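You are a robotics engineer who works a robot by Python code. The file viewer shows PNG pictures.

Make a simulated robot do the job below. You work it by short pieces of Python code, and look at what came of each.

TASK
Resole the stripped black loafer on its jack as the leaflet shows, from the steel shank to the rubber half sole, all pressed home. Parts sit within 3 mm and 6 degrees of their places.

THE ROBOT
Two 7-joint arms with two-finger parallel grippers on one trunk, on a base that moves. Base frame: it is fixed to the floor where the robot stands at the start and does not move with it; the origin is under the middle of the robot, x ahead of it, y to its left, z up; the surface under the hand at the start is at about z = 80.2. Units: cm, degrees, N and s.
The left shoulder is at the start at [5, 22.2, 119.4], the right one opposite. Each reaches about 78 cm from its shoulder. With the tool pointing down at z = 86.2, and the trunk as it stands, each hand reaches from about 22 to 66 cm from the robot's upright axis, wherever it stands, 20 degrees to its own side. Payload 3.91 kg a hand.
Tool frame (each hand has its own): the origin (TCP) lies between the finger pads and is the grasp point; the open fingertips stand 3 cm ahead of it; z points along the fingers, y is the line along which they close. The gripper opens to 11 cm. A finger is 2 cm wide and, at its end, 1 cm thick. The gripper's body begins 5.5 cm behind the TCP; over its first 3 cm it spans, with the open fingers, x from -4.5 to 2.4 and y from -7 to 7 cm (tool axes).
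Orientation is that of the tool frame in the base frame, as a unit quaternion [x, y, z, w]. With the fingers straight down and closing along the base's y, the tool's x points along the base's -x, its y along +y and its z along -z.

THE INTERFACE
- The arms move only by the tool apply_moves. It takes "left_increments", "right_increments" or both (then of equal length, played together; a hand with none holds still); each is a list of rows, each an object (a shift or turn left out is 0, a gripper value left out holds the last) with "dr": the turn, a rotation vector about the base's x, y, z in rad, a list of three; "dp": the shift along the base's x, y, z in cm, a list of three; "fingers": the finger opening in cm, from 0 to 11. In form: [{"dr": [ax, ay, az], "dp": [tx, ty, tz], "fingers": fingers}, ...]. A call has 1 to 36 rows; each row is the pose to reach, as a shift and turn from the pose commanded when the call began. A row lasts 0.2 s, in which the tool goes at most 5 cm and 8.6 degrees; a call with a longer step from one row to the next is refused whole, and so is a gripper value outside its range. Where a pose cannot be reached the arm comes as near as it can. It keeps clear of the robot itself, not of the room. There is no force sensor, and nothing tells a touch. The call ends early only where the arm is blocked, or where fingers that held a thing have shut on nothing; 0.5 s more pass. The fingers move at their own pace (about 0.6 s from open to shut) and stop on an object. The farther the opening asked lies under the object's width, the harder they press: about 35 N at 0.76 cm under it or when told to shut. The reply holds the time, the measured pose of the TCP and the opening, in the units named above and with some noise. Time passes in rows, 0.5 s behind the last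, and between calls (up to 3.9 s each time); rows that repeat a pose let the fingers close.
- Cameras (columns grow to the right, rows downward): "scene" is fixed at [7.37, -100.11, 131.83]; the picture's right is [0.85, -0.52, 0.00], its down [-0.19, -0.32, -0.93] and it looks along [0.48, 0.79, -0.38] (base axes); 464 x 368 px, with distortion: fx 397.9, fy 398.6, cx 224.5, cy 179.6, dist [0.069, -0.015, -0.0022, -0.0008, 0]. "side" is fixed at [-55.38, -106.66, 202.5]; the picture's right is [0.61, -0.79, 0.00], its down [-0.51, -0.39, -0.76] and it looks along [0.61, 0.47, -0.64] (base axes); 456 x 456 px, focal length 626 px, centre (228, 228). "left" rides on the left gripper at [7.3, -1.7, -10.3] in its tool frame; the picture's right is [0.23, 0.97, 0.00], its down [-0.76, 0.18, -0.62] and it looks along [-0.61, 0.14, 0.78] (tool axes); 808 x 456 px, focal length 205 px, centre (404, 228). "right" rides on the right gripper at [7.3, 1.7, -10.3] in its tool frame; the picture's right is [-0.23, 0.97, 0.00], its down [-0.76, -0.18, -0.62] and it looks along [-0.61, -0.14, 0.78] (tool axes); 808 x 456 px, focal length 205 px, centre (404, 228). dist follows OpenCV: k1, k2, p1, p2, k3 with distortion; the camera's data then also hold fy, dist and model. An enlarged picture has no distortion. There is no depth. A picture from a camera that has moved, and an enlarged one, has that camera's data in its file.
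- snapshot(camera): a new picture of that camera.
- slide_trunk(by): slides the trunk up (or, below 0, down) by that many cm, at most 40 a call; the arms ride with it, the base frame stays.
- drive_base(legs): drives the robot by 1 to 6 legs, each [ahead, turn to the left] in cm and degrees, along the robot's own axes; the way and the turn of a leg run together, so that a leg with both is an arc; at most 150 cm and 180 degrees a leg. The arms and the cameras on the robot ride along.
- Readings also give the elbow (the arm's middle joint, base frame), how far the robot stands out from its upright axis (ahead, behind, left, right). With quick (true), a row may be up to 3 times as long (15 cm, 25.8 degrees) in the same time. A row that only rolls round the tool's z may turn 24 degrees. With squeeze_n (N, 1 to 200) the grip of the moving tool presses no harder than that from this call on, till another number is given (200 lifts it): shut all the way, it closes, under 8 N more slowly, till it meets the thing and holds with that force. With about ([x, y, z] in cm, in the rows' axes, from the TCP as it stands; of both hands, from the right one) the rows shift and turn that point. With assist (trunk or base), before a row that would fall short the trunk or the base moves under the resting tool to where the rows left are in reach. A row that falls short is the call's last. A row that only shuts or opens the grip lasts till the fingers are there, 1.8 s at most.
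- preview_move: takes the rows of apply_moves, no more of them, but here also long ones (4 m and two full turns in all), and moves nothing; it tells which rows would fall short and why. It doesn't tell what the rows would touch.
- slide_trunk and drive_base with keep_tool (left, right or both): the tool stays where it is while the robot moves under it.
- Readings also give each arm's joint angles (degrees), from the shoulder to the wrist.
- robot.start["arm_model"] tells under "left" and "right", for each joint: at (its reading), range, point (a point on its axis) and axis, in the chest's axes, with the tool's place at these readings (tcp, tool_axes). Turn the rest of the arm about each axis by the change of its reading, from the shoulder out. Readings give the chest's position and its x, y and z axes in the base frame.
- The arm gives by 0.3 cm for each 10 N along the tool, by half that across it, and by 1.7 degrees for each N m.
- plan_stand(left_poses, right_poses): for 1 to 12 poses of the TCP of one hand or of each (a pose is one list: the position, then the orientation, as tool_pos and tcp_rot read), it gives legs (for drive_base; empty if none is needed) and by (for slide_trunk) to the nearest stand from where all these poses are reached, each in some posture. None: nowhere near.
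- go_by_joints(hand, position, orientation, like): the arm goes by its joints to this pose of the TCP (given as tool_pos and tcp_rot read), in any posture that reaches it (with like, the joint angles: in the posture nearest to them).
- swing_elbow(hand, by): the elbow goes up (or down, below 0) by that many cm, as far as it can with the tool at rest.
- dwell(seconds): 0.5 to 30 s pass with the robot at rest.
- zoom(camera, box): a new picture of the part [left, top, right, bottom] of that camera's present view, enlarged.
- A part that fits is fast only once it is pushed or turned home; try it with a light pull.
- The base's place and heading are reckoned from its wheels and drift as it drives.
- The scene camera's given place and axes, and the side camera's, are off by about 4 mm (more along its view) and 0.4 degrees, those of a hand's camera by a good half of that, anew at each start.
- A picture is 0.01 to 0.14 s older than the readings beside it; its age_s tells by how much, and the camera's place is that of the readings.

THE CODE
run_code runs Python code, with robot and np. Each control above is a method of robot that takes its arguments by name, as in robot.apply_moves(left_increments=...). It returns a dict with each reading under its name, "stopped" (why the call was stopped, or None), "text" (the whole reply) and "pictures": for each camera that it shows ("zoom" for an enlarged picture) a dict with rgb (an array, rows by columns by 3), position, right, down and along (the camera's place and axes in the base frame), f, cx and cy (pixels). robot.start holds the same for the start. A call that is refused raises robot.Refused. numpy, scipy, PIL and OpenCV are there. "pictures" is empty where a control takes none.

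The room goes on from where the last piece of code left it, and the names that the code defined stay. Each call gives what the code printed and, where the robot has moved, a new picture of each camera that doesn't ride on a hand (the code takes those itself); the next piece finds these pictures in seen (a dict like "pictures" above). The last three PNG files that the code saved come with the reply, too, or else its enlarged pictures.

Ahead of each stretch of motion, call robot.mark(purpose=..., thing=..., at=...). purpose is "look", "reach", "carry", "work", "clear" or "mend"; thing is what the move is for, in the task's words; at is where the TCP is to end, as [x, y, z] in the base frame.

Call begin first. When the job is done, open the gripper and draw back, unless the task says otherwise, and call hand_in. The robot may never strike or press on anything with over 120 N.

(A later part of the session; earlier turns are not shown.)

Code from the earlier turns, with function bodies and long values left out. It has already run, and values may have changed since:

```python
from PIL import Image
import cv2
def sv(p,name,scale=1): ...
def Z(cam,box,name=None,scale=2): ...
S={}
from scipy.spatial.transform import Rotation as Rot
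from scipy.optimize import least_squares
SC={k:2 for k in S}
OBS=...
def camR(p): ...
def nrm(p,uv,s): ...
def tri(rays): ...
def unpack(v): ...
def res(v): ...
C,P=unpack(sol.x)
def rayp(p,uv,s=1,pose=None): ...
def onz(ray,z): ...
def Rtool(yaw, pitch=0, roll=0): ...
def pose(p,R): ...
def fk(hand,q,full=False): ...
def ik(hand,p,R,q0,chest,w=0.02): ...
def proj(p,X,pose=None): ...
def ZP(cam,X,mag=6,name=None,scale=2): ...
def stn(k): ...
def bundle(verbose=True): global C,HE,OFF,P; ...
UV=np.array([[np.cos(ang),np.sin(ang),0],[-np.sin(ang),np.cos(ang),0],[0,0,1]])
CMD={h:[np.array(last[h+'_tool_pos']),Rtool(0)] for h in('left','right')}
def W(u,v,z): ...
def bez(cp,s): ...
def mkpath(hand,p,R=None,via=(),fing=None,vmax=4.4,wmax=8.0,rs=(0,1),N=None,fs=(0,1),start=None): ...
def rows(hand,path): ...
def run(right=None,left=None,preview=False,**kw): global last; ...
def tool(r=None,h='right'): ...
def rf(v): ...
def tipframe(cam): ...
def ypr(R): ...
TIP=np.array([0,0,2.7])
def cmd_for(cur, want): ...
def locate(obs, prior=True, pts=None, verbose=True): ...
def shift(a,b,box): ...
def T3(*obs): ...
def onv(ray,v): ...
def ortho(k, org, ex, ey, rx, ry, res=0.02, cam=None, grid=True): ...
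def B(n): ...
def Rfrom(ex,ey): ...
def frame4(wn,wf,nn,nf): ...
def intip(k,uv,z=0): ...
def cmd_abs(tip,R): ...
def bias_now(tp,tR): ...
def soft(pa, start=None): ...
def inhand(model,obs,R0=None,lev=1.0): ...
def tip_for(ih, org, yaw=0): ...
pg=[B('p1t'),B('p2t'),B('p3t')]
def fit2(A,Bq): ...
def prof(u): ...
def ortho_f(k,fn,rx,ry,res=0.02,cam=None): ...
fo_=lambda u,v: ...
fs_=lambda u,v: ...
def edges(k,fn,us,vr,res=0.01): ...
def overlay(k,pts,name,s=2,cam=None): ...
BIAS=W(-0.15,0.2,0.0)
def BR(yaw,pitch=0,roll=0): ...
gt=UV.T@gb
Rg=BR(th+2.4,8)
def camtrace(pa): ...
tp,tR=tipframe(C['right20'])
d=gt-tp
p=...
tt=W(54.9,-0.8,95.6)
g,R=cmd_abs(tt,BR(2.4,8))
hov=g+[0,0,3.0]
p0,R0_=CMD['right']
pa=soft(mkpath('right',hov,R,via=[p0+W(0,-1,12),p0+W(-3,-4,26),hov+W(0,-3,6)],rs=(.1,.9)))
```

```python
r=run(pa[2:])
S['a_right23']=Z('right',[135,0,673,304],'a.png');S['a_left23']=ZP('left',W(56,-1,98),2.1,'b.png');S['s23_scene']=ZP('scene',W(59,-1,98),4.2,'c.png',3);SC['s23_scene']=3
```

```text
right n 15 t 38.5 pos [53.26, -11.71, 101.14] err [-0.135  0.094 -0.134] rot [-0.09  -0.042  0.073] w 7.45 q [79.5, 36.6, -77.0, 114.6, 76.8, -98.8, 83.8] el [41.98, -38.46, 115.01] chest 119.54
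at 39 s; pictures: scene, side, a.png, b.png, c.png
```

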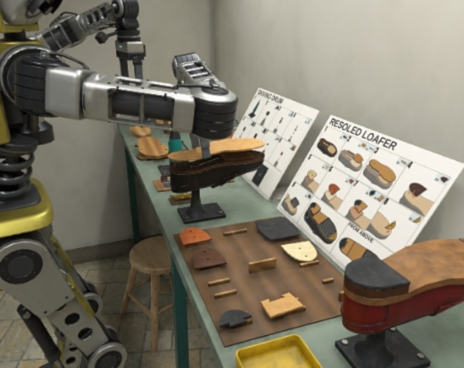

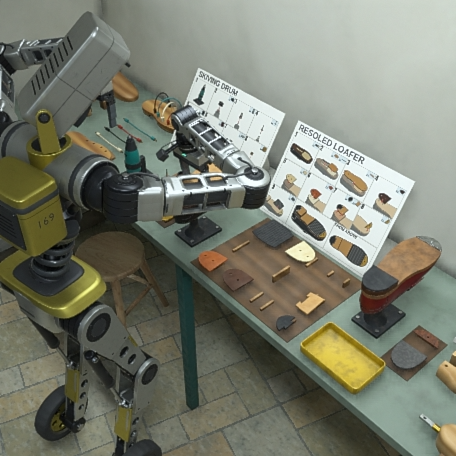

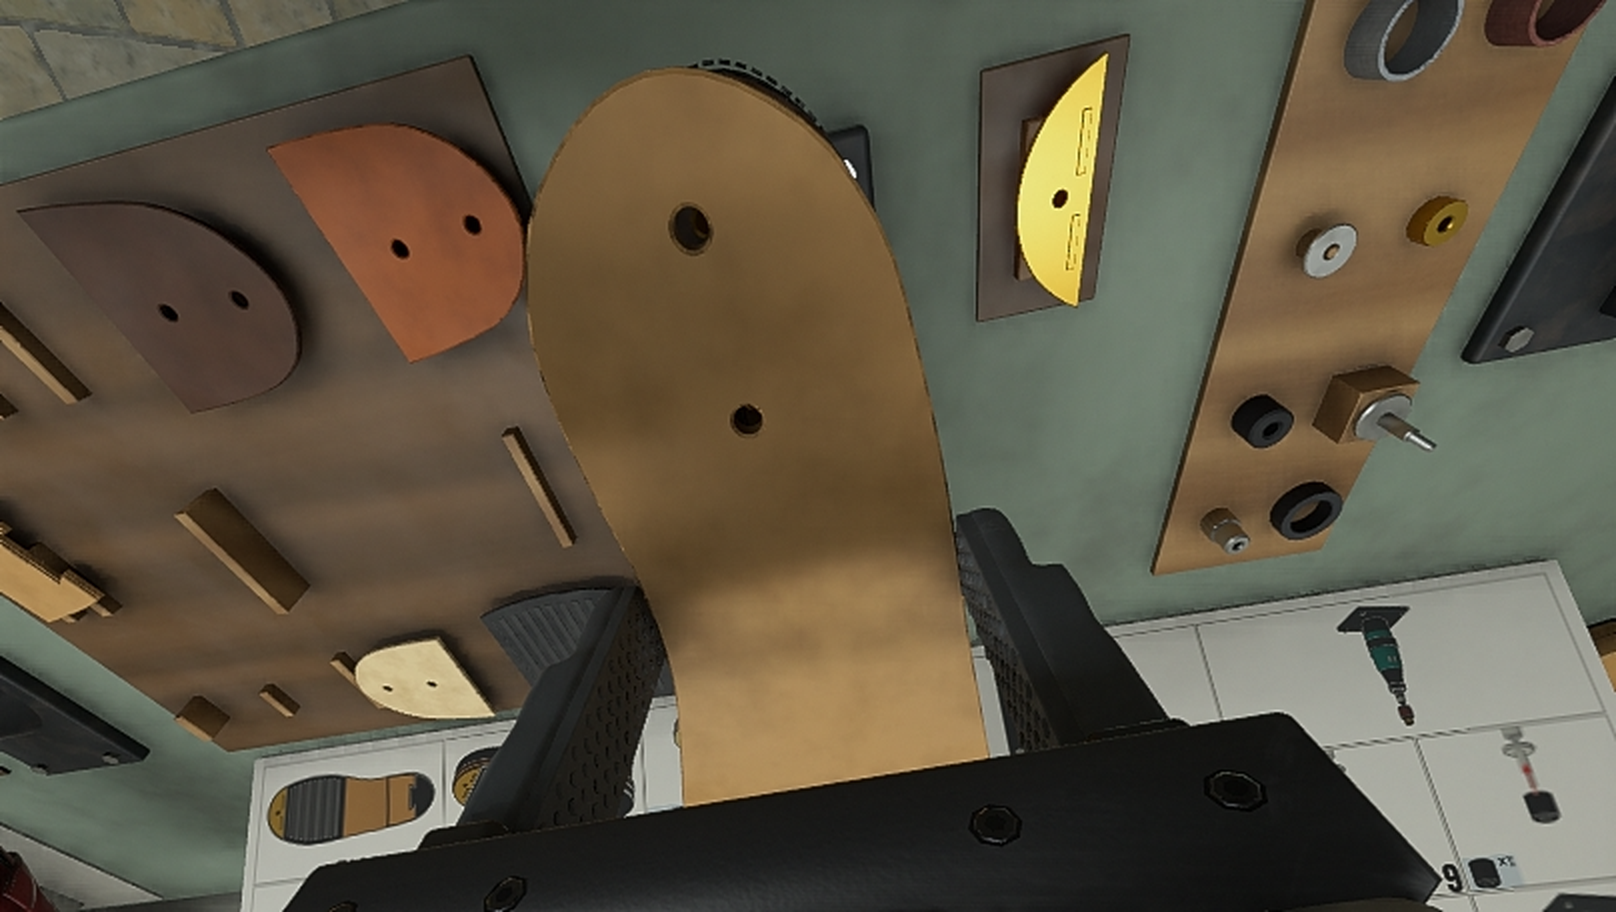

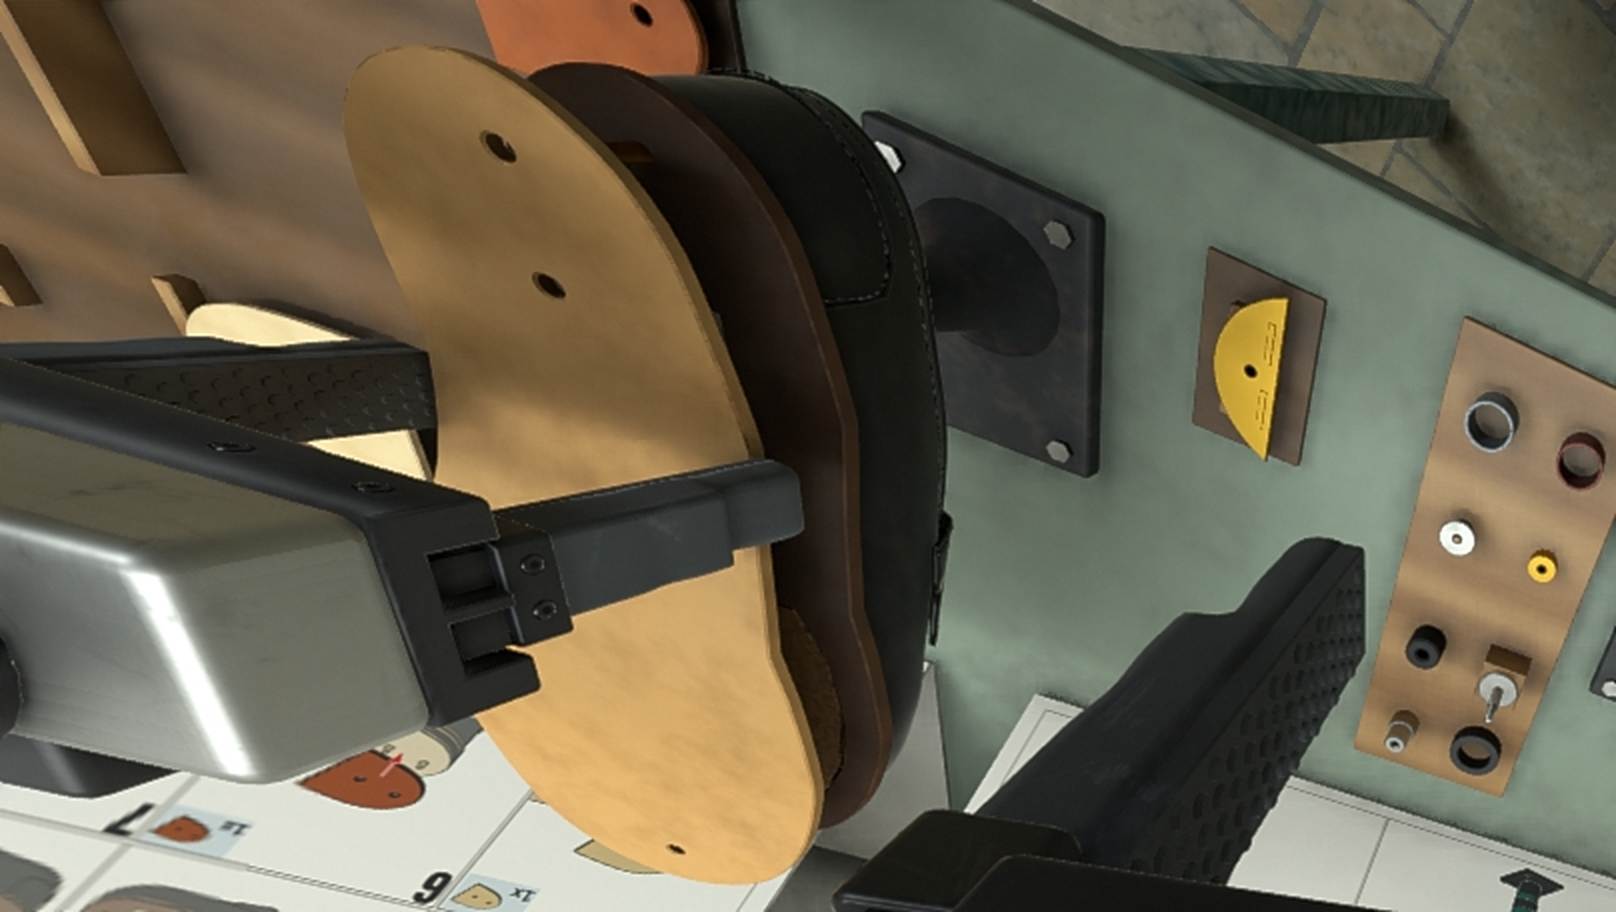

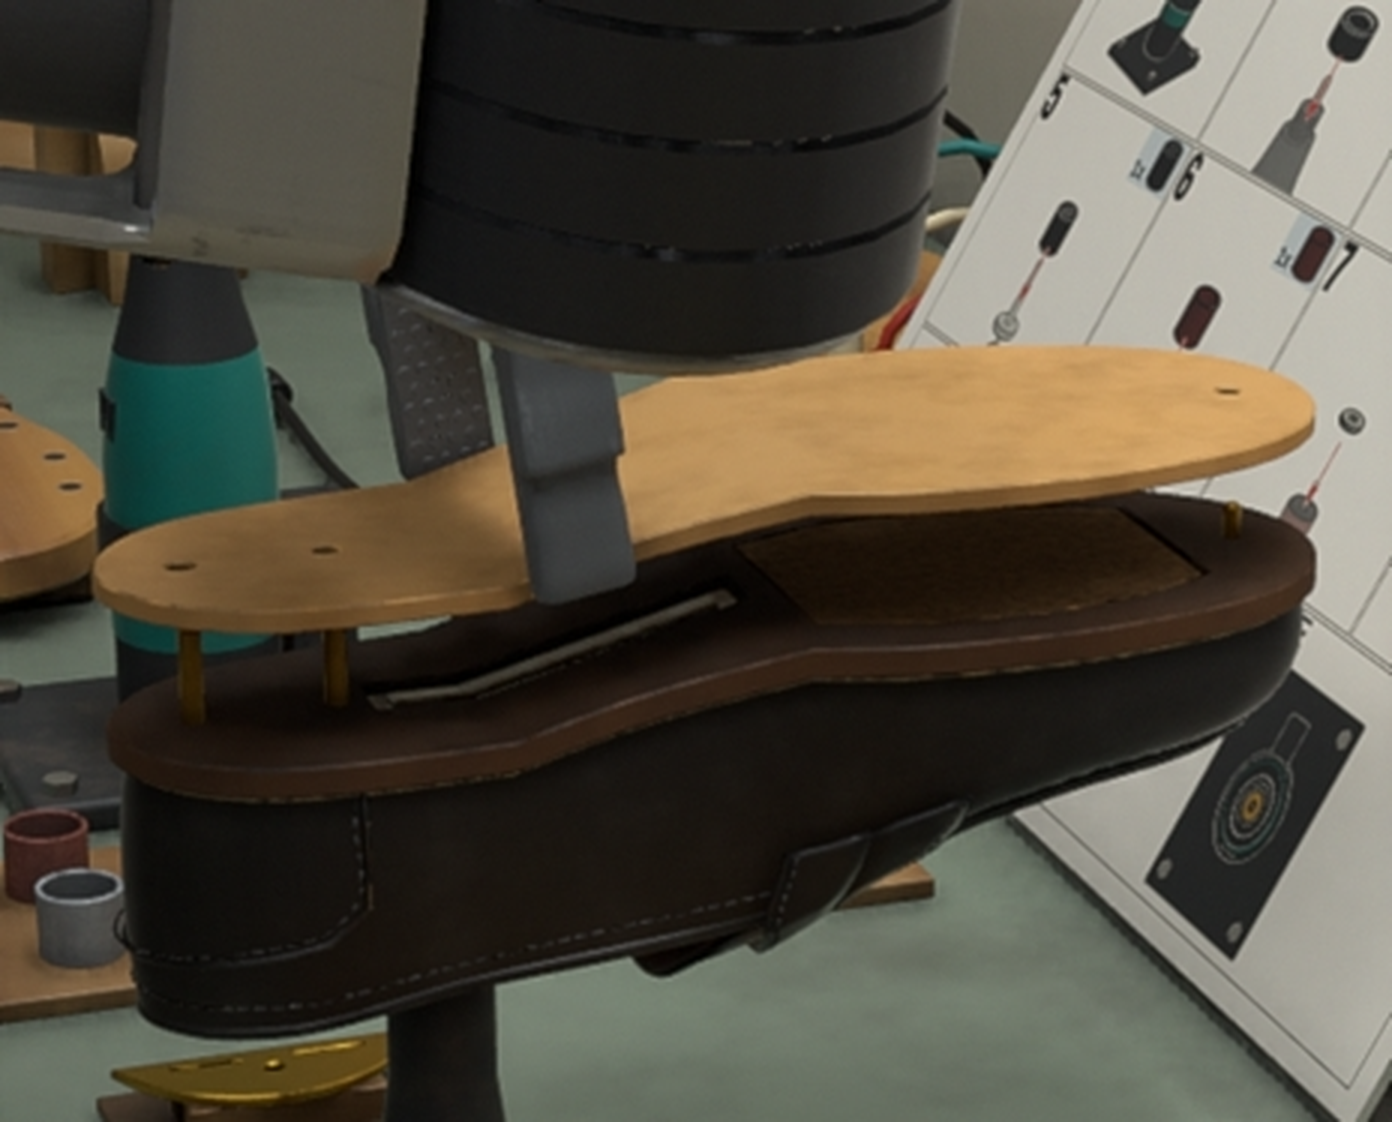

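```python
from scipy.ndimage import gaussian_filter, map_coordinates
CNT=[100]
LREF=[]
for k,uv,how in [('b_left7',(1230,472),('z',81.9)),('b_left7',(1230,783),('z',81.9)),('b_left7',(985,555),('v',2.3)),('b_left7',(1448,494),('z',80.6)),('c_left7',(1222,235),('v',3.5)),('c_left7',(1412,535),('z',82)),('b_left7',(915,330),('v',1.5))]:
    ry=rayp(S[k],uv,2,C['left7']); X=onz(ry,how[1]) if how[0]=='z' else UV.T@onv(ry,how[1]); LREF.append((k,uv,X))
def gray(a): return cv2.cvtColor(a,cv2.COLOR_RGB2GRAY).astype(np.float32)
def boxof(p,f0=204.7):
    m=p['f']/f0; l=404-p['cx']/m; t=228-p['cy']/m; return [float(max(l,0)),float(max(t,0)),float(l+808/m),float(t+456/m)]
def loc_left():
    new={k:Z('left',boxof(S[k])) for k in('b_left7','c_left7')}; L=[]
    for k,uv,X in LREF:
        x,y=int(uv[0]/2),int(uv[1]/2); h=22
        try:
            A=np.log(gray(S[k]['rgb'])+10);Bq=np.log(gray(new[k]['rgb'])+10)
            M_=np.array([[1,0,x-h],[0,1,y-h]],np.float32)
            x0,y0=max(x-h-14,0),max(y-h-14,0)
            m=cv2.matchTemplate(Bq[y0:y+h+14,x0:x+h+14],A[y-h:y+h,x-h:x+h],cv2.TM_CCOEFF_NORMED);_,mx,_,loc=cv2.minMaxLoc(m);M_[:,2]=[loc[0]+x0,loc[1]+y0]
            cc,M_=cv2.findTransformECC(A[y-h:y+h,x-h:x+h],Bq,M_,cv2.MOTION_TRANSLATION,(3,60,1e-5),None,3)
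            if cc>.7: L.append((X,nrm(new[k],(np.array(uv)+.5)/2+M_[:,2]-[x-h,y-h],1),new[k]['f']))
        except cv2.error: pass
    o0,R0=C['left7']
    def f(v):
        Rm=Rot.from_rotvec(v[3:]).as_matrix()@R0;r=[]
        for X,x,ff in L:
            q=Rm.T@(X-o0-v[:3]); r+=list((q[:2]/q[2]-x)*ff/.25)
        return np.r_[r,v[:3]/.15,v[3:]/np.radians(.15)]
    s=least_squares(f,np.zeros(6),loss='soft_l1'); print('left cam',len(L),s.x[:3],np.degrees(s.x[3:]),'max res',np.abs(s.fun[:-6]).max().round(1))
    return o0+s.x[:3],Rot.from_rotvec(s.x[3:]).as_matrix()@R0
def hole(cam,pose,Xb,rad=.31,srch=.35):
    X=UV.T@np.array(Xb,float); p=ZP(cam,X,6 if cam!='right' else 4); res=.01; n=80
    g=(np.arange(-n,n)+.5)*res; U,V=np.meshgrid(g,-g)
    uv=proj(p,(np.c_[U.ravel(),V.ravel(),0*U.ravel()]+Xb)@UV,pose).reshape(2*n,2*n,2).astype(np.float32)-.5
    im=cv2.remap(p['rgb'],uv[...,0],uv[...,1],cv2.INTER_CUBIC); G=gaussian_filter(gray(im),1.2)
    gy,gx=np.gradient(G); mag=np.hypot(gx,gy); sat=np.median(G)*.012
    gx,gy=gx/(mag+sat),gy/(mag+sat)
    a=np.linspace(0,2*np.pi,72,endpoint=False); best=(-1,)
    cs=np.arange(-int(srch/res),int(srch/res)+1); CX,CY=np.meshgrid(cs,cs)
    xx=n-.5+CX[...,None]+rad/res*np.cos(a); yy=n-.5+CY[...,None]+rad/res*np.sin(a)
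    sc=np.abs(map_coordinates(gx,[yy,xx],order=1)*np.cos(a)+map_coordinates(gy,[yy,xx],order=1)*np.sin(a)).mean(-1)
    sc=gaussian_filter(sc,1); i=np.unravel_index(sc.argmax(),sc.shape); c=np.array([CX[i],-CY[i],0])*res+Xb
    im=np.clip(im*(170/np.percentile(im,90)),0,255).astype(np.uint8); im=cv2.resize(im,None,fx=1.5,fy=1.5)
    for t in a[::4]: cv2.circle(im,(int((n+CX[i]+rad/res*np.cos(t))*1.5),int((n+CY[i]+rad/res*np.sin(t))*1.5)),1,(0,255,255),-1)
    return (pose[0],UV.T@c-pose[0]),im,c
def holes(preds,cams,name='a.png',rads=None):
    out=[];ims=[]
    for j,X in enumerate(preds):
        rs=[];row=[]
        for c,pose in cams.items():
            if c=='right' and X[0]>65: row.append(np.zeros((240,240,3),np.uint8)); continue
            r_,im,cc=hole(c,pose,np.array(X,float),rads[j] if rads else .31); rs.append(r_); row.append(im)
        Y=tri(rs); out.append(UV@Y); print('hole',UV@Y,'miss',np.round([np.linalg.norm(np.cross(Y-o,d/np.linalg.norm(d))) for o,d in rs],3)); ims.append(np.hstack(row))
    Image.fromarray(np.vstack(ims)).save(name); return np.array(out)
CL=loc_left(); C['left23']=CL
C['right23']=locate({'a_right23':dict(or_h1=(472,224),or_h2=(400,248),dk_h1=(239,299),dk_h2=(168,312),tp_h=(1059,199),tp_n=(1107,53),tp_f=(1077,307),cr_h1=(387,688),cr_h2=(431,684),mat_nl=(470,55),dk_cn=(17,212),or_cn=(267,149))})
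pr_=[T3(('a_left23',(496,146)),('s23_scene',(180,566)),('a_right23',(690,228)))[0],T3(('a_left23',(548,285)),('s23_scene',(325,549)),('a_right23',(746,421)))[0],T3(('a_left23',(675,849)),('s23_scene',(1227,390)))[0]]; print(np.array(pr_))
H=holes(pr_,{'left':CL,'scene':C['scene'],'right':C['right23']},rads=[.31,.31,.29]); print(H-np.array(pg))
```

```text
left cam 7 [-0.002  0.023 -0.002] [-0.027 -0.     0.   ] max res 0.7
loc d [-0.094 -0.068 -0.035] [0.038 0.002 0.013] res {'or_h1': 0.2, 'or_h2': 0.8, 'dk_h1': 0.7, 'dk_h2': 0.4, 'tp_h': 0.9, 'tp_n': 0.6, 'tp_f': 1.0, 'cr_h1': 0.2, 'cr_h2': 0.5, 'mat_nl': 1.0, 'dk_cn': 1.4, 'or_cn': 1.0}
[[ 47.548  -1.215  98.56 ]
 [ 50.652  -1.104  98.54 ]
 [ 70.824  -1.462 100.065]]
hole [47.532 -1.209 98.524] miss [0.007 0.025 0.029]
hole [50.643 -1.107 98.537] miss [0.018 0.01  0.028]
hole [ 70.848  -1.456 100.058] miss [0.026 0.026]
[[-0.186 -0.062  1.375]
 [-0.167 -0.05   1.38 ]
 [-0.141  0.106  2.554]]
at 39 s; pictures: a.png
```

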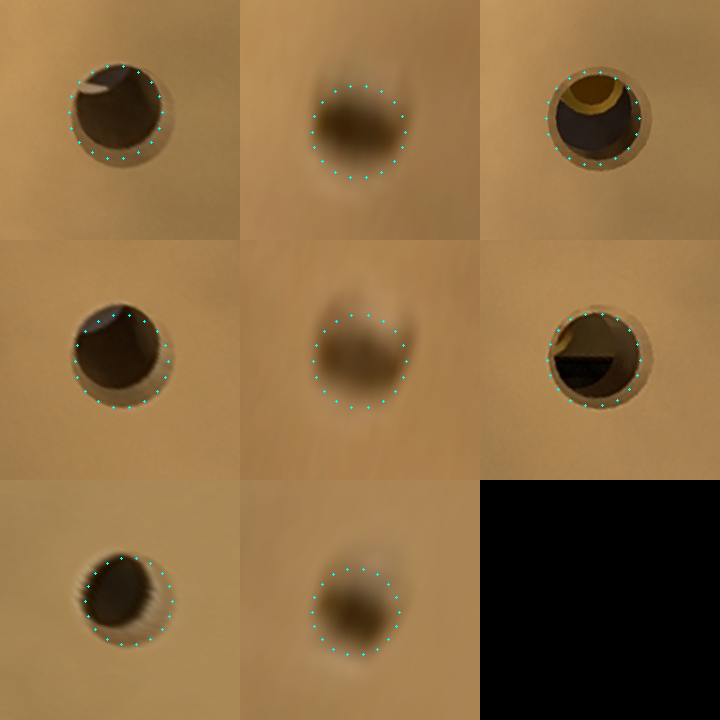

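```python
def nudge(d,yaw=0,pitch=0,roll=0,about=None):
    # shift (bench axes) and turn about the fingertips (or a bench point)
    p,R=CMD['right']; dR=Rot.from_rotvec(UV.T@np.radians([roll,-pitch,yaw])); c=p+R.apply(TIP) if about is None else UV.T@np.array(about,float)-BIAS
    return c+dR.apply(p-c)+UV.T@np.array(d,float),dR*R
p,R=nudge([.165,.017,-.74],-.42,.15)
r=run(soft(mkpath('right',p,R,N=2)))
CL=loc_left()
H=holes([pg[0]+[0,0,.65],pg[1]+[0,0,.65],pg[2]+[0,0,1.87]],{'left':CL,'scene':C['scene'],'side':C['side']},rads=[.35,.35,.32]); print(H-np.array(pg))
S['a_right24']=Z('right',[290,30,490,175],'b.png',1)
```

```text
right n 3 t 39.4 pos [53.59, -11.75, 100.47] err [ 0.036  0.066 -0.063] rot [-0.125  0.218 -0.095] w 7.45 q [78.7, 36.6, -77.5, 114.0, 75.9, -98.1, 83.7] el [41.98, -38.31, 114.99] chest 119.54
left cam 7 [0.    0.024 0.007] [-0.016 -0.006  0.007] max res 0.7
hole [47.767 -1.049 97.957] miss [0.049 0.071 0.077]
hole [50.79  -0.901 97.936] miss [0.107 0.118 0.183]
hole [71.052 -1.539 99.442] miss [0.044 0.082 0.094]
[[ 0.049  0.097  0.808]
 [-0.02   0.156  0.779]
 [ 0.064  0.024  1.938]]
at 39 s; pictures: scene, side, a.png, b.png
```

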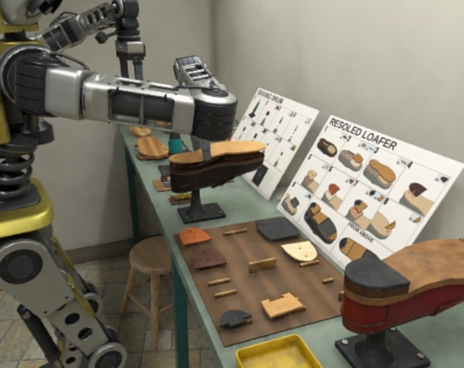

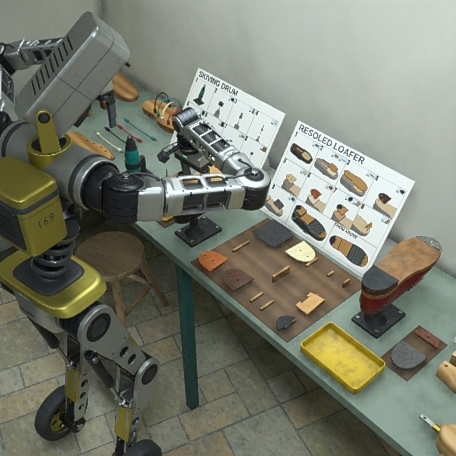

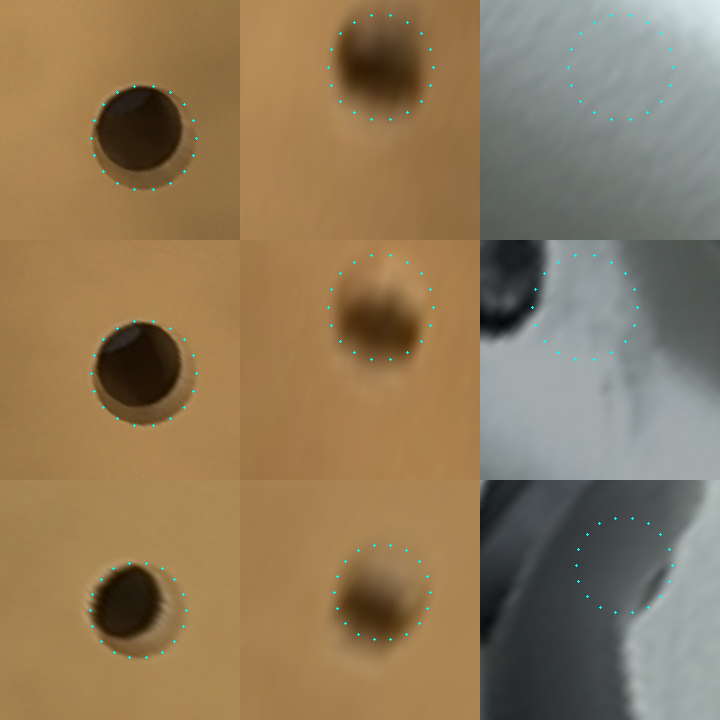

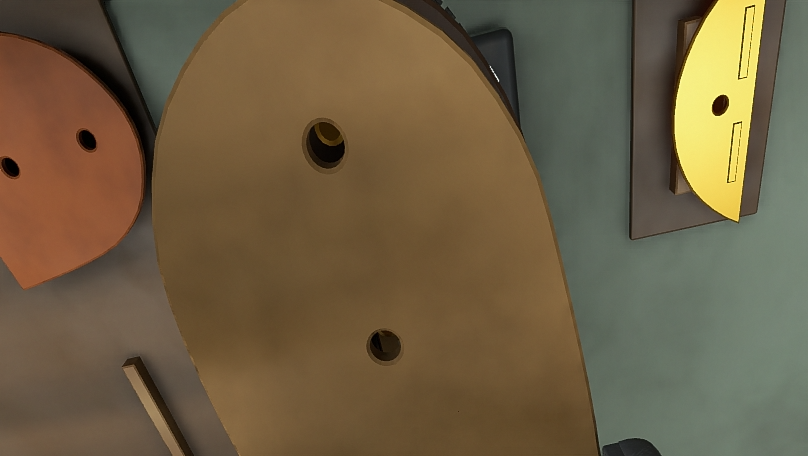

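```python
H=holes([pg[0]+[.07,0,.8],pg[1]+[.07,0,.8],pg[2]+[.07,0,1.95]],{'left':CL,'scene':C['scene']},rads=[.345,.345,.315]); print(H-np.array(pg))
SC['a_right24']=1
C['right24']=locate({'a_right24':dict(or_h1=(86,140),or_h2=(10,167),tp_h=(720,105),tp_f=(739,222),p1t=(327.5,129))})
for uv in((325.5,145.5),(384.5,347)): print(UV@onz(rayp(S['a_right24'],uv,1,C['right24']),H[0][2]))
print(pg)
```

```text
hole [47.813 -1.134 97.941] miss [0.001 0.001]
hole [50.917 -1.068 97.894] miss [0.001 0.001]
hole [71.093 -1.627 99.376] miss [0.01 0.01]
[[ 0.094  0.012  0.792]
 [ 0.106 -0.011  0.737]
 [ 0.105 -0.064  1.871]]
loc d [-0.02   0.164  0.199] [-0.117 -0.051 -0.076] res {'or_h1': 0.8, 'or_h2': 1.1, 'tp_h': 1.0, 'tp_f': 1.7, 'p1t': 0.3}
[47.797 -1.125 97.941]
[50.882 -1.048 97.941]
[array([47.718, -1.146, 97.149]), array([50.811, -1.057, 97.157]), array([70.988, -1.563, 97.504])]
at 39 s; pictures: a.png
```

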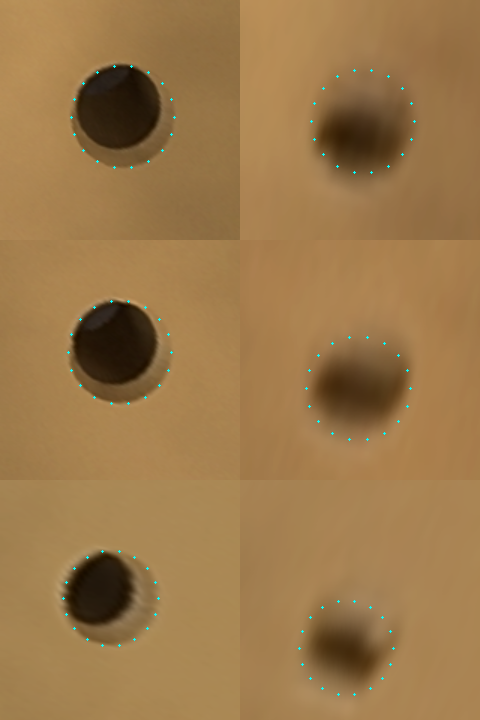

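```python
p1_,R=nudge([-.085,.01,-.15],.15,0.05); p2_=p1_+[0,0,-.2]; p3_=p1_+[0,0,-.45]
r=run([(p1_,R,None),(p2_,R,None),(p3_,R,None)])
CL=loc_left()
H=holes([pg[0]+[0,0,.2],pg[1]+[0,0,.2],pg[2]+[0,0,1.35]],{'left':CL,'scene':C['scene']},rads=[.345,.345,.315]); print(H-np.array(pg))
S['a_right25']=Z('right',[290,30,490,175],'b.png',1)
```

```text
right n 3 t 40.3 pos [53.44, -11.74, 99.84] err [-0.03   0.05  -0.092] rot [-0.116  0.266 -0.245] w 7.45 q [78.1, 36.5, -78.0, 113.9, 75.1, -97.6, 83.9] el [41.97, -38.57, 114.98] chest 119.54
left cam 7 [-0.04  -0.051  0.011] [ 0.06  -0.048  0.021] max res 0.4
hole [47.728 -1.083 97.256] miss [0.003 0.003]
hole [50.822 -0.991 97.23 ] miss [0.01 0.01]
hole [71.013 -1.543 98.716] miss [0.012 0.012]
[[0.01  0.063 0.106]
 [0.011 0.066 0.073]
 [0.024 0.019 1.212]]
at 40 s; pictures: scene, side, a.png, b.png
```

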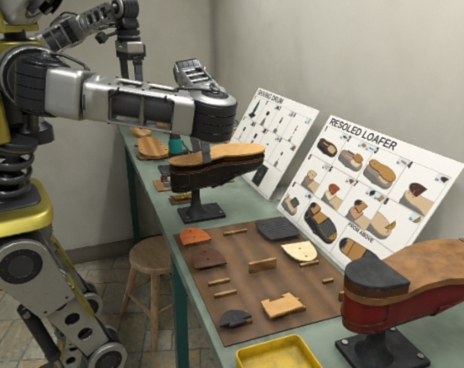

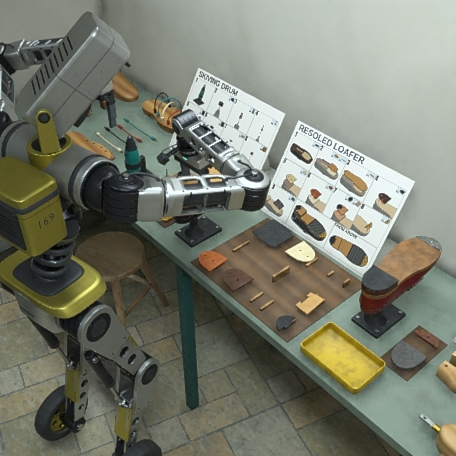

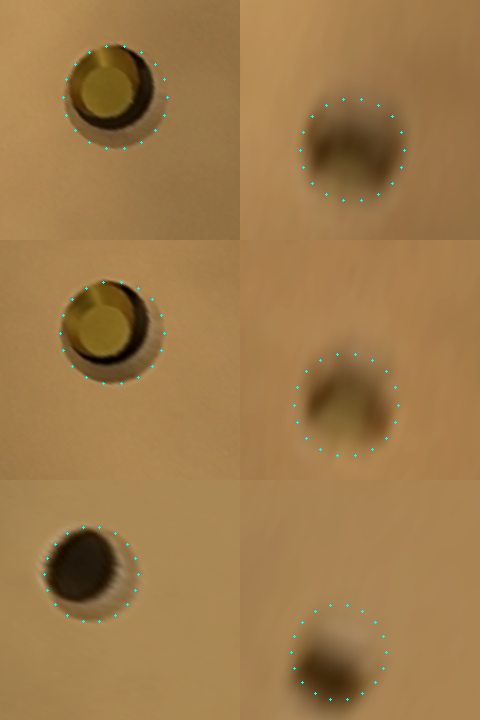

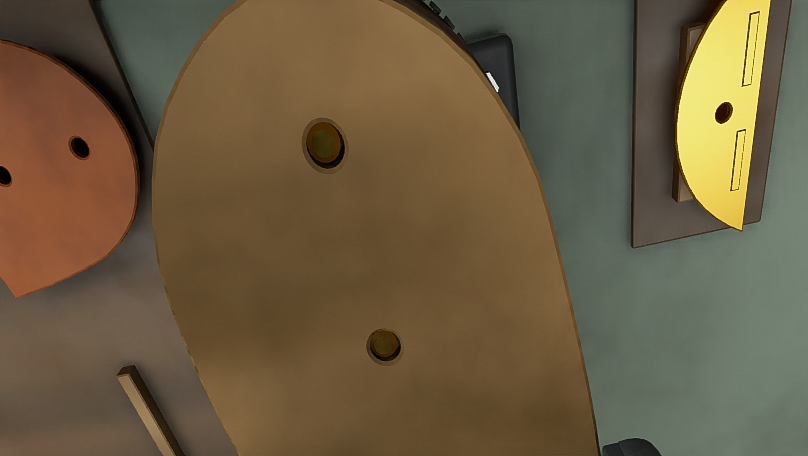

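```python
p1_,R=nudge([-.015,-.025,-1.62],0,0.1)
r=run(mkpath('right',p1_,R,N=4))
S['a_left26']=ZP('left',W(58,-1,97),2.3,'b.png',1.5);S['s26_scene']=ZP('scene',W(59,-1,98),4.2,'c.png',3);SC['s26_scene']=3
```

```text
right n 4 t 41.4 pos [53.48, -11.77, 98.35] err [0.035 0.041 0.038] rot [-0.105  0.25  -0.244] w 7.45 q [76.4, 36.7, -79.0, 114.0, 73.0, -96.2, 83.9] el [41.75, -38.72, 114.07] chest 119.54
at 41 s; pictures: scene, side, b.png, c.png
```

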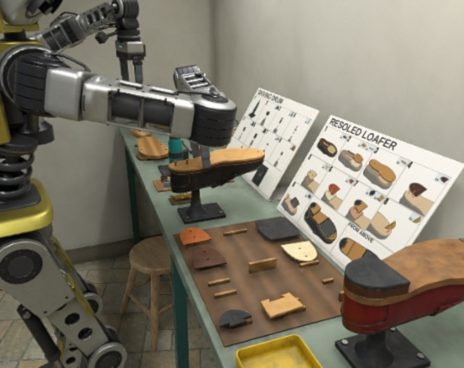

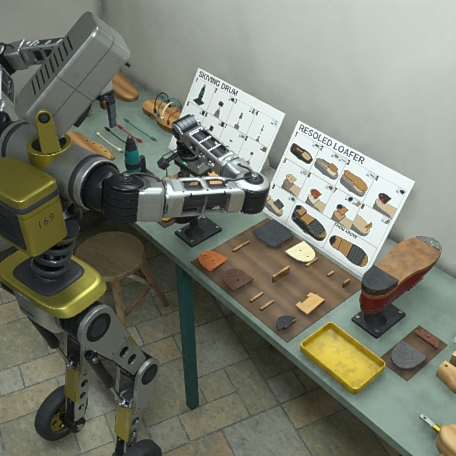

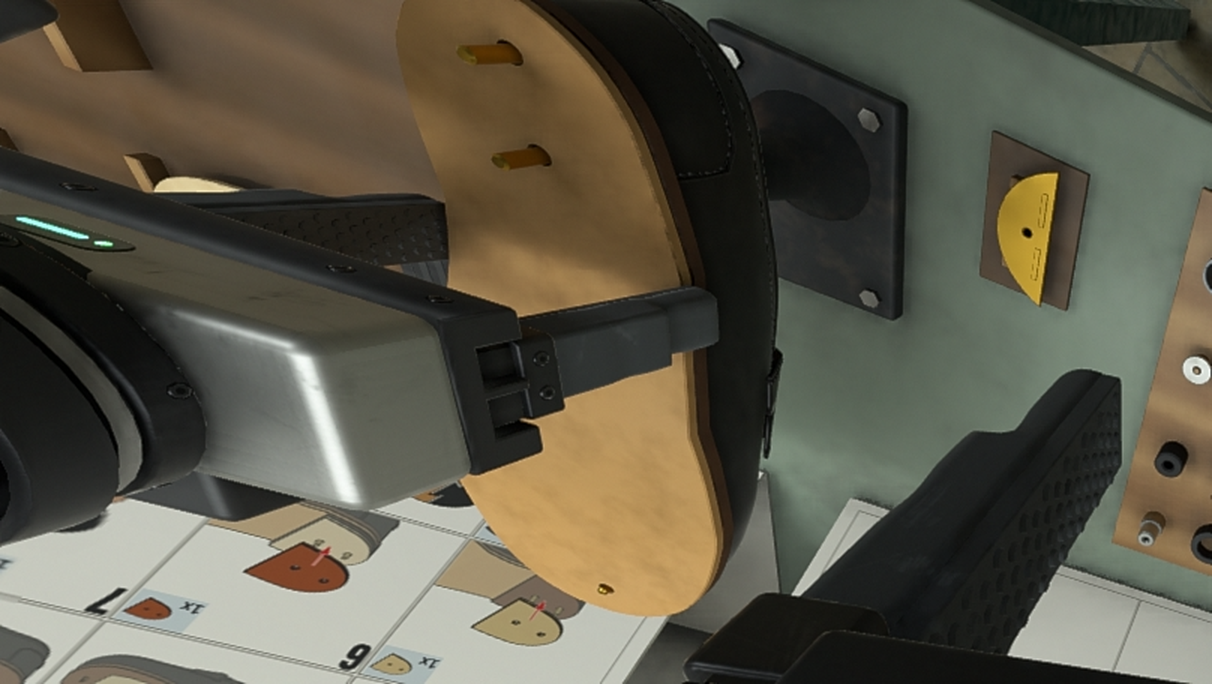

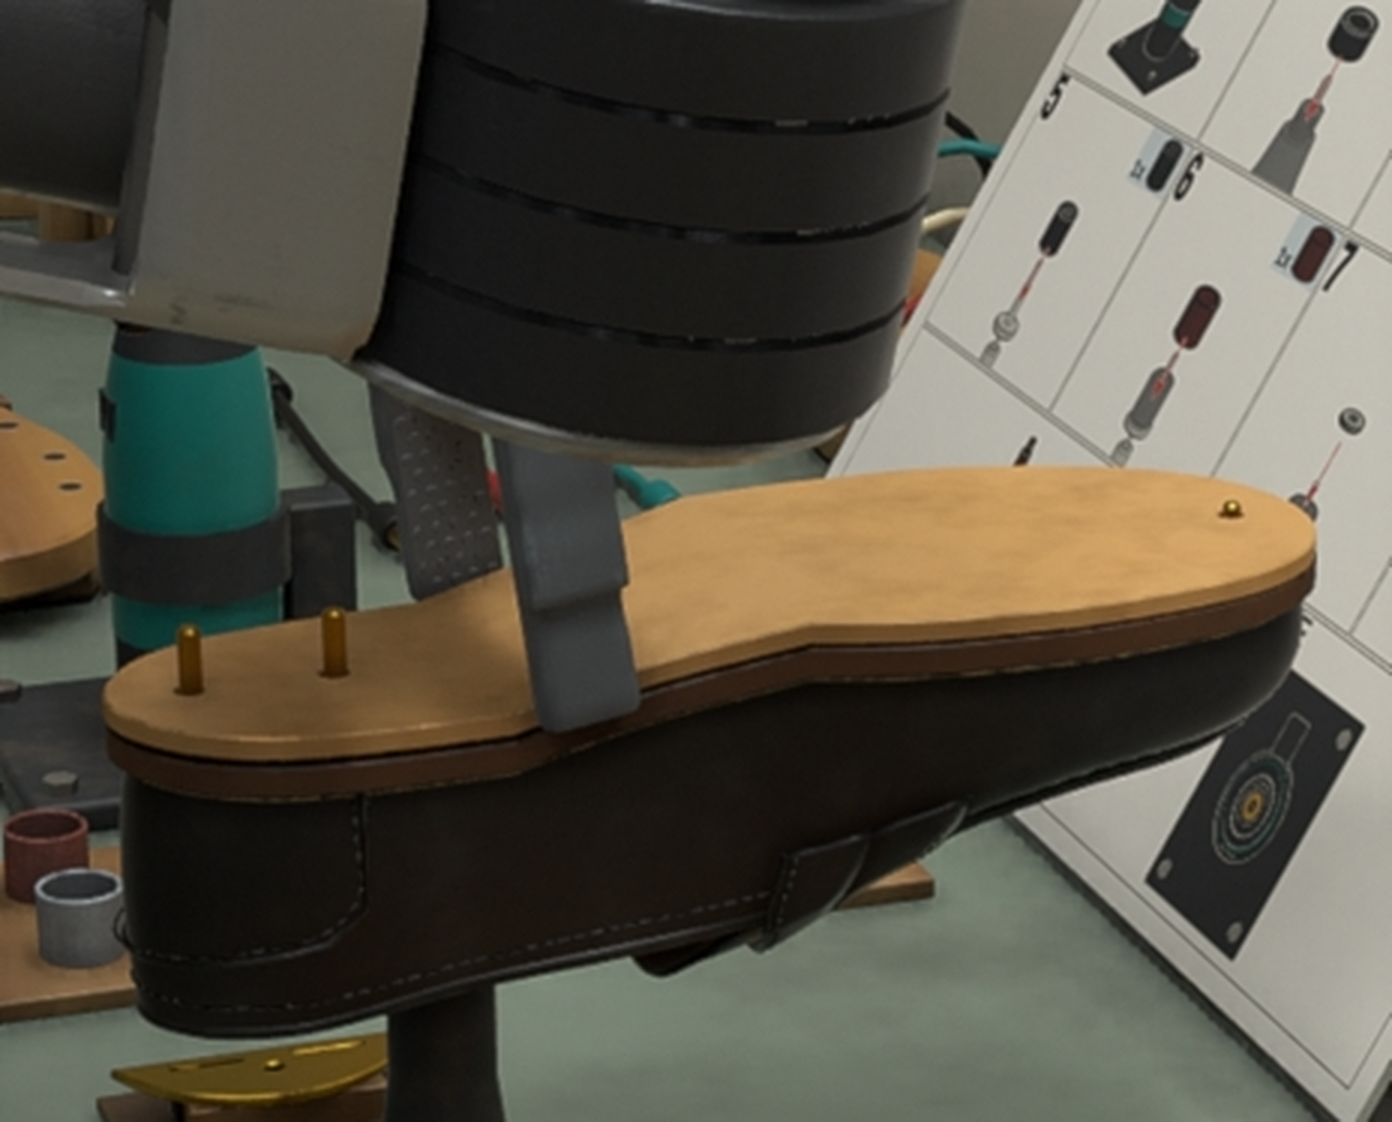

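```python
p0,R=CMD['right']
robot.mark(purpose='work',thing='outsole',at=[float(x) for x in p0+[0,0,-.15]])
r=run([(p0+[0,0,-.3],R,None),(p0+[0,0,-.6],R,None),(p0+[0,0,-.85],R,None)])
S['s27_scene']=ZP('scene',W(59,-1,98),4.2);SC['s27_scene']=3
def crop(k,box,name,s=3): Image.fromarray(S[k]['rgb']).crop(box).resize((int((box[2]-box[0])*s),int((box[3]-box[1])*s)),Image.LANCZOS).save(name)
crop('s27_scene',(20,140,450,290),'c.png',3.4)
S['a_right27']=Z('right',[290,30,490,175],'b.png',1)
```

```text
right n 3 t 42.2 pos [53.3, -11.67, 98.33] err [-0.145  0.141  0.868] rot [-0.255 -0.311 -0.363] w 7.45 q [76.2, 36.6, -79.2, 114.2, 72.2, -96.1, 84.1] el [41.75, -38.72, 114.07] chest 119.57
at 42 s; pictures: scene, side, c.png, b.png
```

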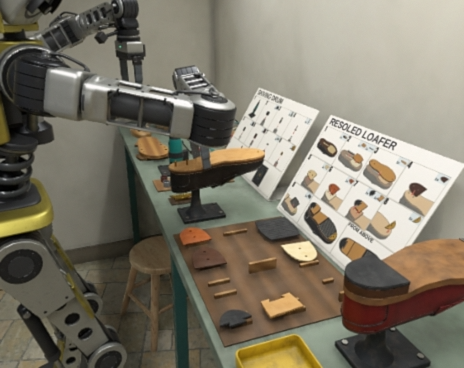

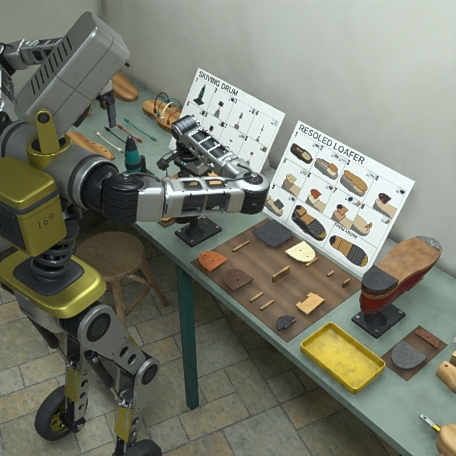

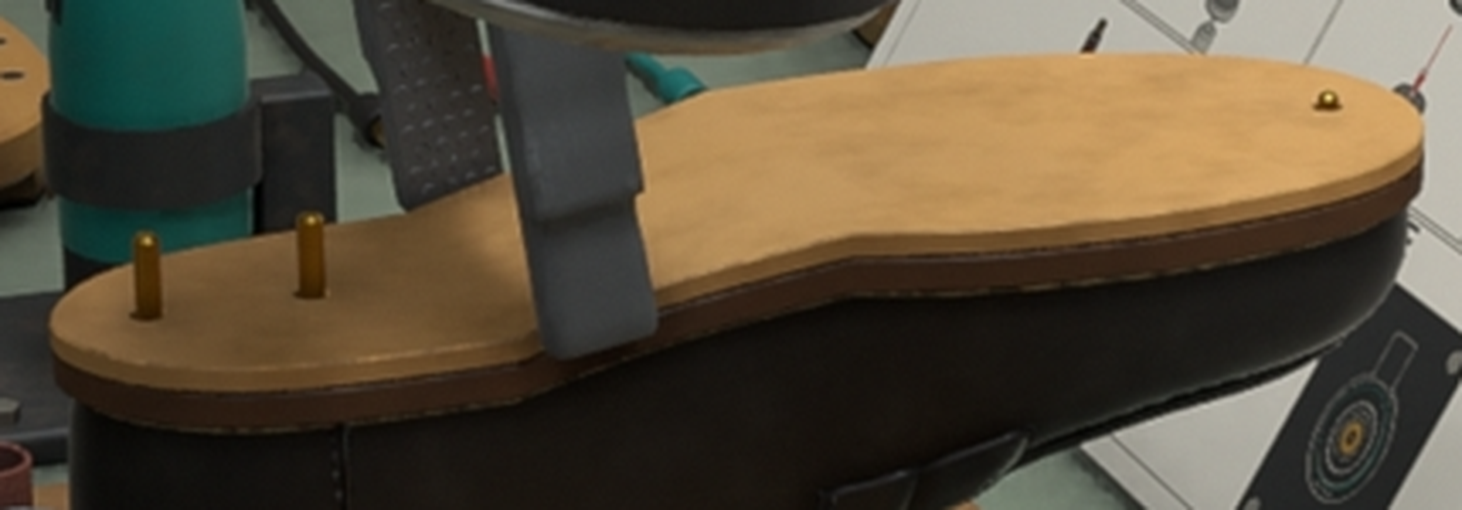

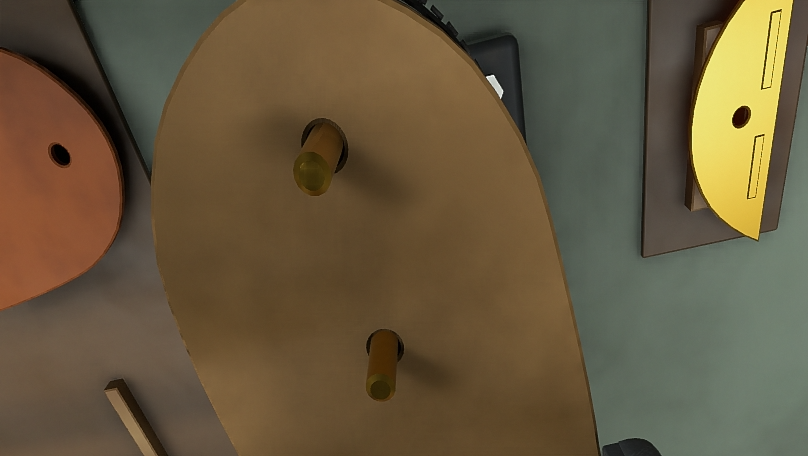

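```python
r=run([(p0+[0,0,-.3],R,None),(p0+[0,0,.1],R,None),(p0+[0,0,.2],R,None)])
S['s28_scene']=ZP('scene',W(59,-1,98),4.2)
crop('s28_scene',(20,140,450,290),'c.png',3.4)
print('heel',shift(S['s27_scene'],S['s28_scene'],(70,238,160,256)),'toe',shift(S['s27_scene'],S['s28_scene'],(300,196,390,214)),'finger',shift(S['s27_scene'],S['s28_scene'],(165,185,215,215)))
```

```text
right n 3 t 43.3 pos [53.39, -11.73, 98.47] err [-0.055  0.081 -0.042] rot [ 0.018  0.355 -0.237] w 7.45 q [76.4, 36.7, -78.7, 114.1, 73.2, -96.4, 83.8] el [41.75, -38.72, 114.07] chest 119.5
heel [ 0.883 -3.421] toe [ 2.375 -1.938] finger [ 0.221 -2.899]
at 43 s; pictures: scene, side, c.png
```

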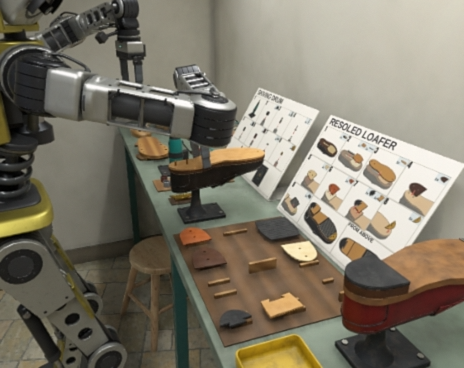

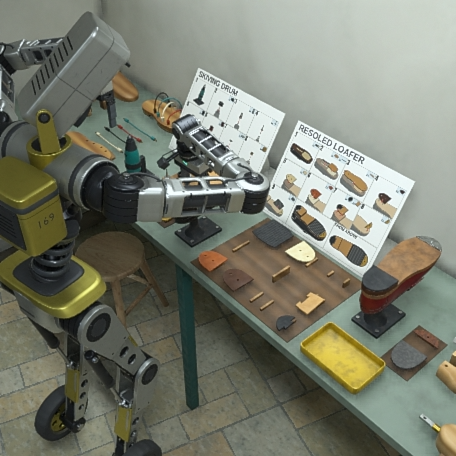

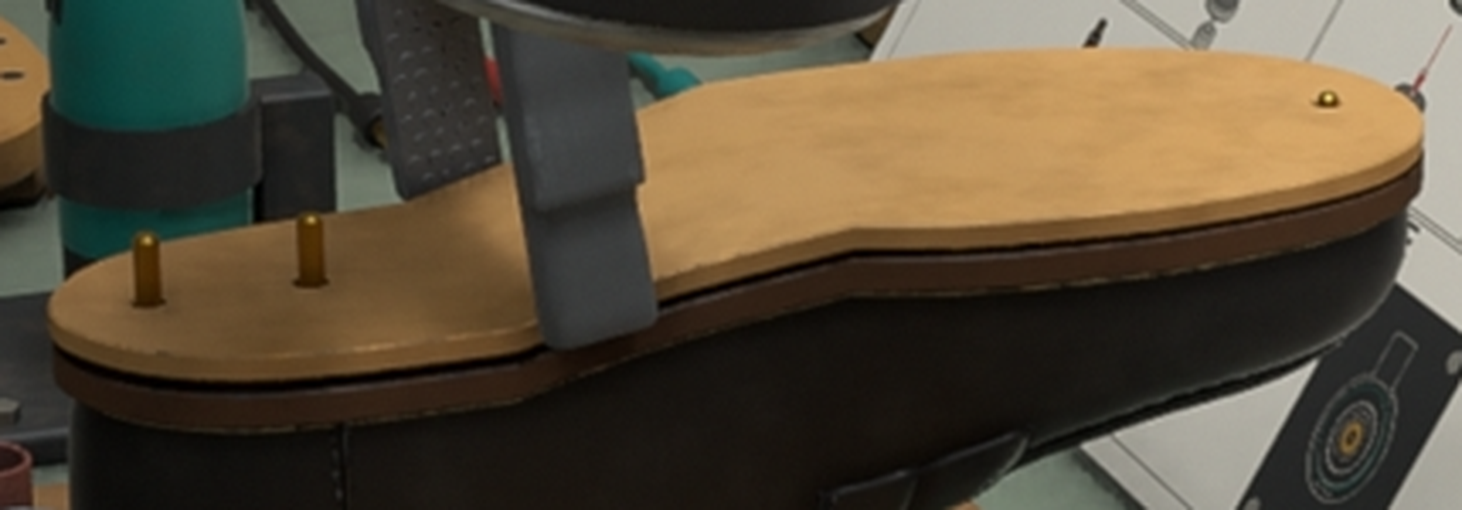

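```python
robot.mark(purpose='mend',thing='outsole',at=[float(x) for x in p0])
r=run([(p0+[0,0,z],R,None) for z in(.8,1.5,1.85,1.7,1.1,.5,.1,0.02)]+[(p0+[0,0,.02],R,8.3)])
S['s29_scene']=ZP('scene',W(59,-1,98),4.2)
crop('s29_scene',(20,140,450,290),'c.png',3.4)
print('heel',shift(S['s27_scene'],S['s29_scene'],(70,238,160,256)),'toe',shift(S['s27_scene'],S['s29_scene'],(300,196,390,214)),'far',shift(S['s27_scene'],S['s29_scene'],(280,150,330,165)))
```

```text
right n 9 t 45.4 pos [53.42, -11.75, 98.4] err [-0.025  0.061  0.068] rot [ 0.018  0.355 -0.237] w 8.32 q [77.5, 36.9, -79.9, 113.9, 73.8, -95.7, 83.9] el [41.74, -38.38, 114.18] chest 119.31
heel [1.618 0.537] toe [1.544 0.541] far [0.508 0.244]
at 45 s; pictures: scene, side, c.png
```

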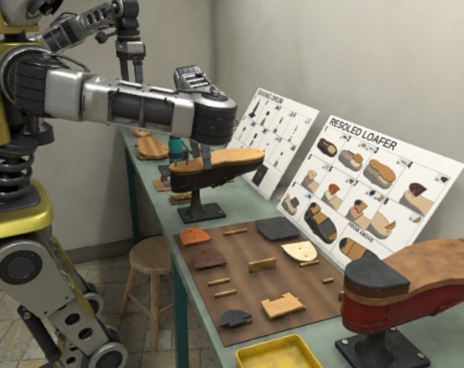

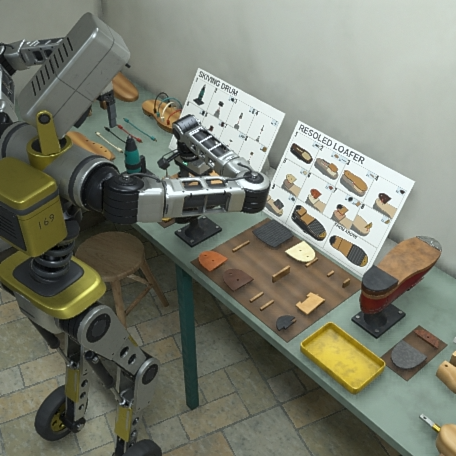

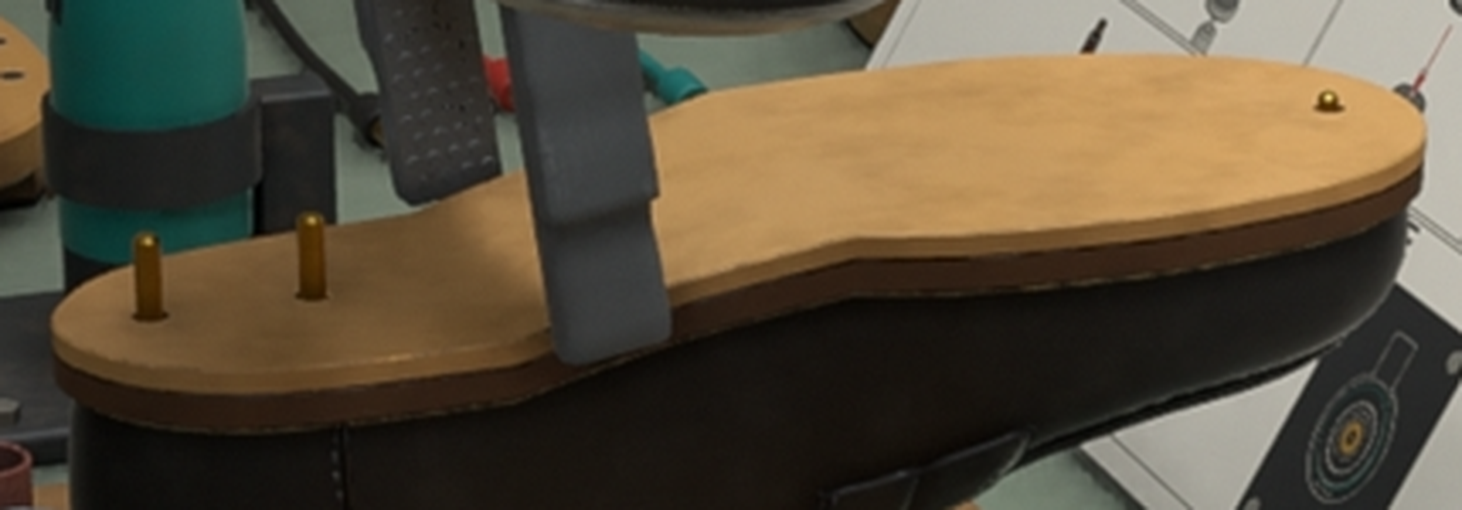

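```python
def at(u,v,z,R):
    p,Rc=cmd_abs(W(u,v,z),R); return p,Rc
def row(u,v,z,R,f=None): return (*at(u,v,z,R),f)
Rv=BR(0)
robot.mark(purpose='work',thing='outsole',at=[float(x) for x in at(62.3,-1.2,97.2,Rv)[0]])
pa=[row(55.1,-.8,97.0,BR(2.2,7),8.3),row(57,-.9,98.3,BR(1.5,5),5.5),row(60.3,-1.1,98.5,BR(.5,2),4),row(62.1,-1.2,98.0,Rv,4),row(62.3,-1.2,97.35,Rv,4),row(62.3,-1.2,96.8,Rv,4),row(62.3,-1.2,96.25,Rv,4),row(62.3,-1.2,95.75,Rv,4)]
r=run(pa)
S['s30_scene']=ZP('scene',W(59,-1,98),4.2)
crop('s30_scene',(20,140,450,290),'c.png',3.4)
print('heel',shift(S['s29_scene'],S['s30_scene'],(70,238,160,256)),'toe',shift(S['s29_scene'],S['s30_scene'],(330,198,400,212)),'end',shift(S['s29_scene'],S['s30_scene'],(30,215,56,245)))
```

```text
right n 8 t 47.2 pos [60.87, -13.43, 100.06] err [-0.071  0.286  1.61 ] rot [-0.192 -0.788  0.078] w 3.94 q [79.8, 31.4, -76.5, 89.6, 80.6, -97.7, 67.3] el [43.64, -36.51, 115.63] chest 119.44
heel [198.025 -38.986] toe [2.52  0.012] end [-0.112 -0.002]
at 47 s; pictures: scene, side, c.png
```

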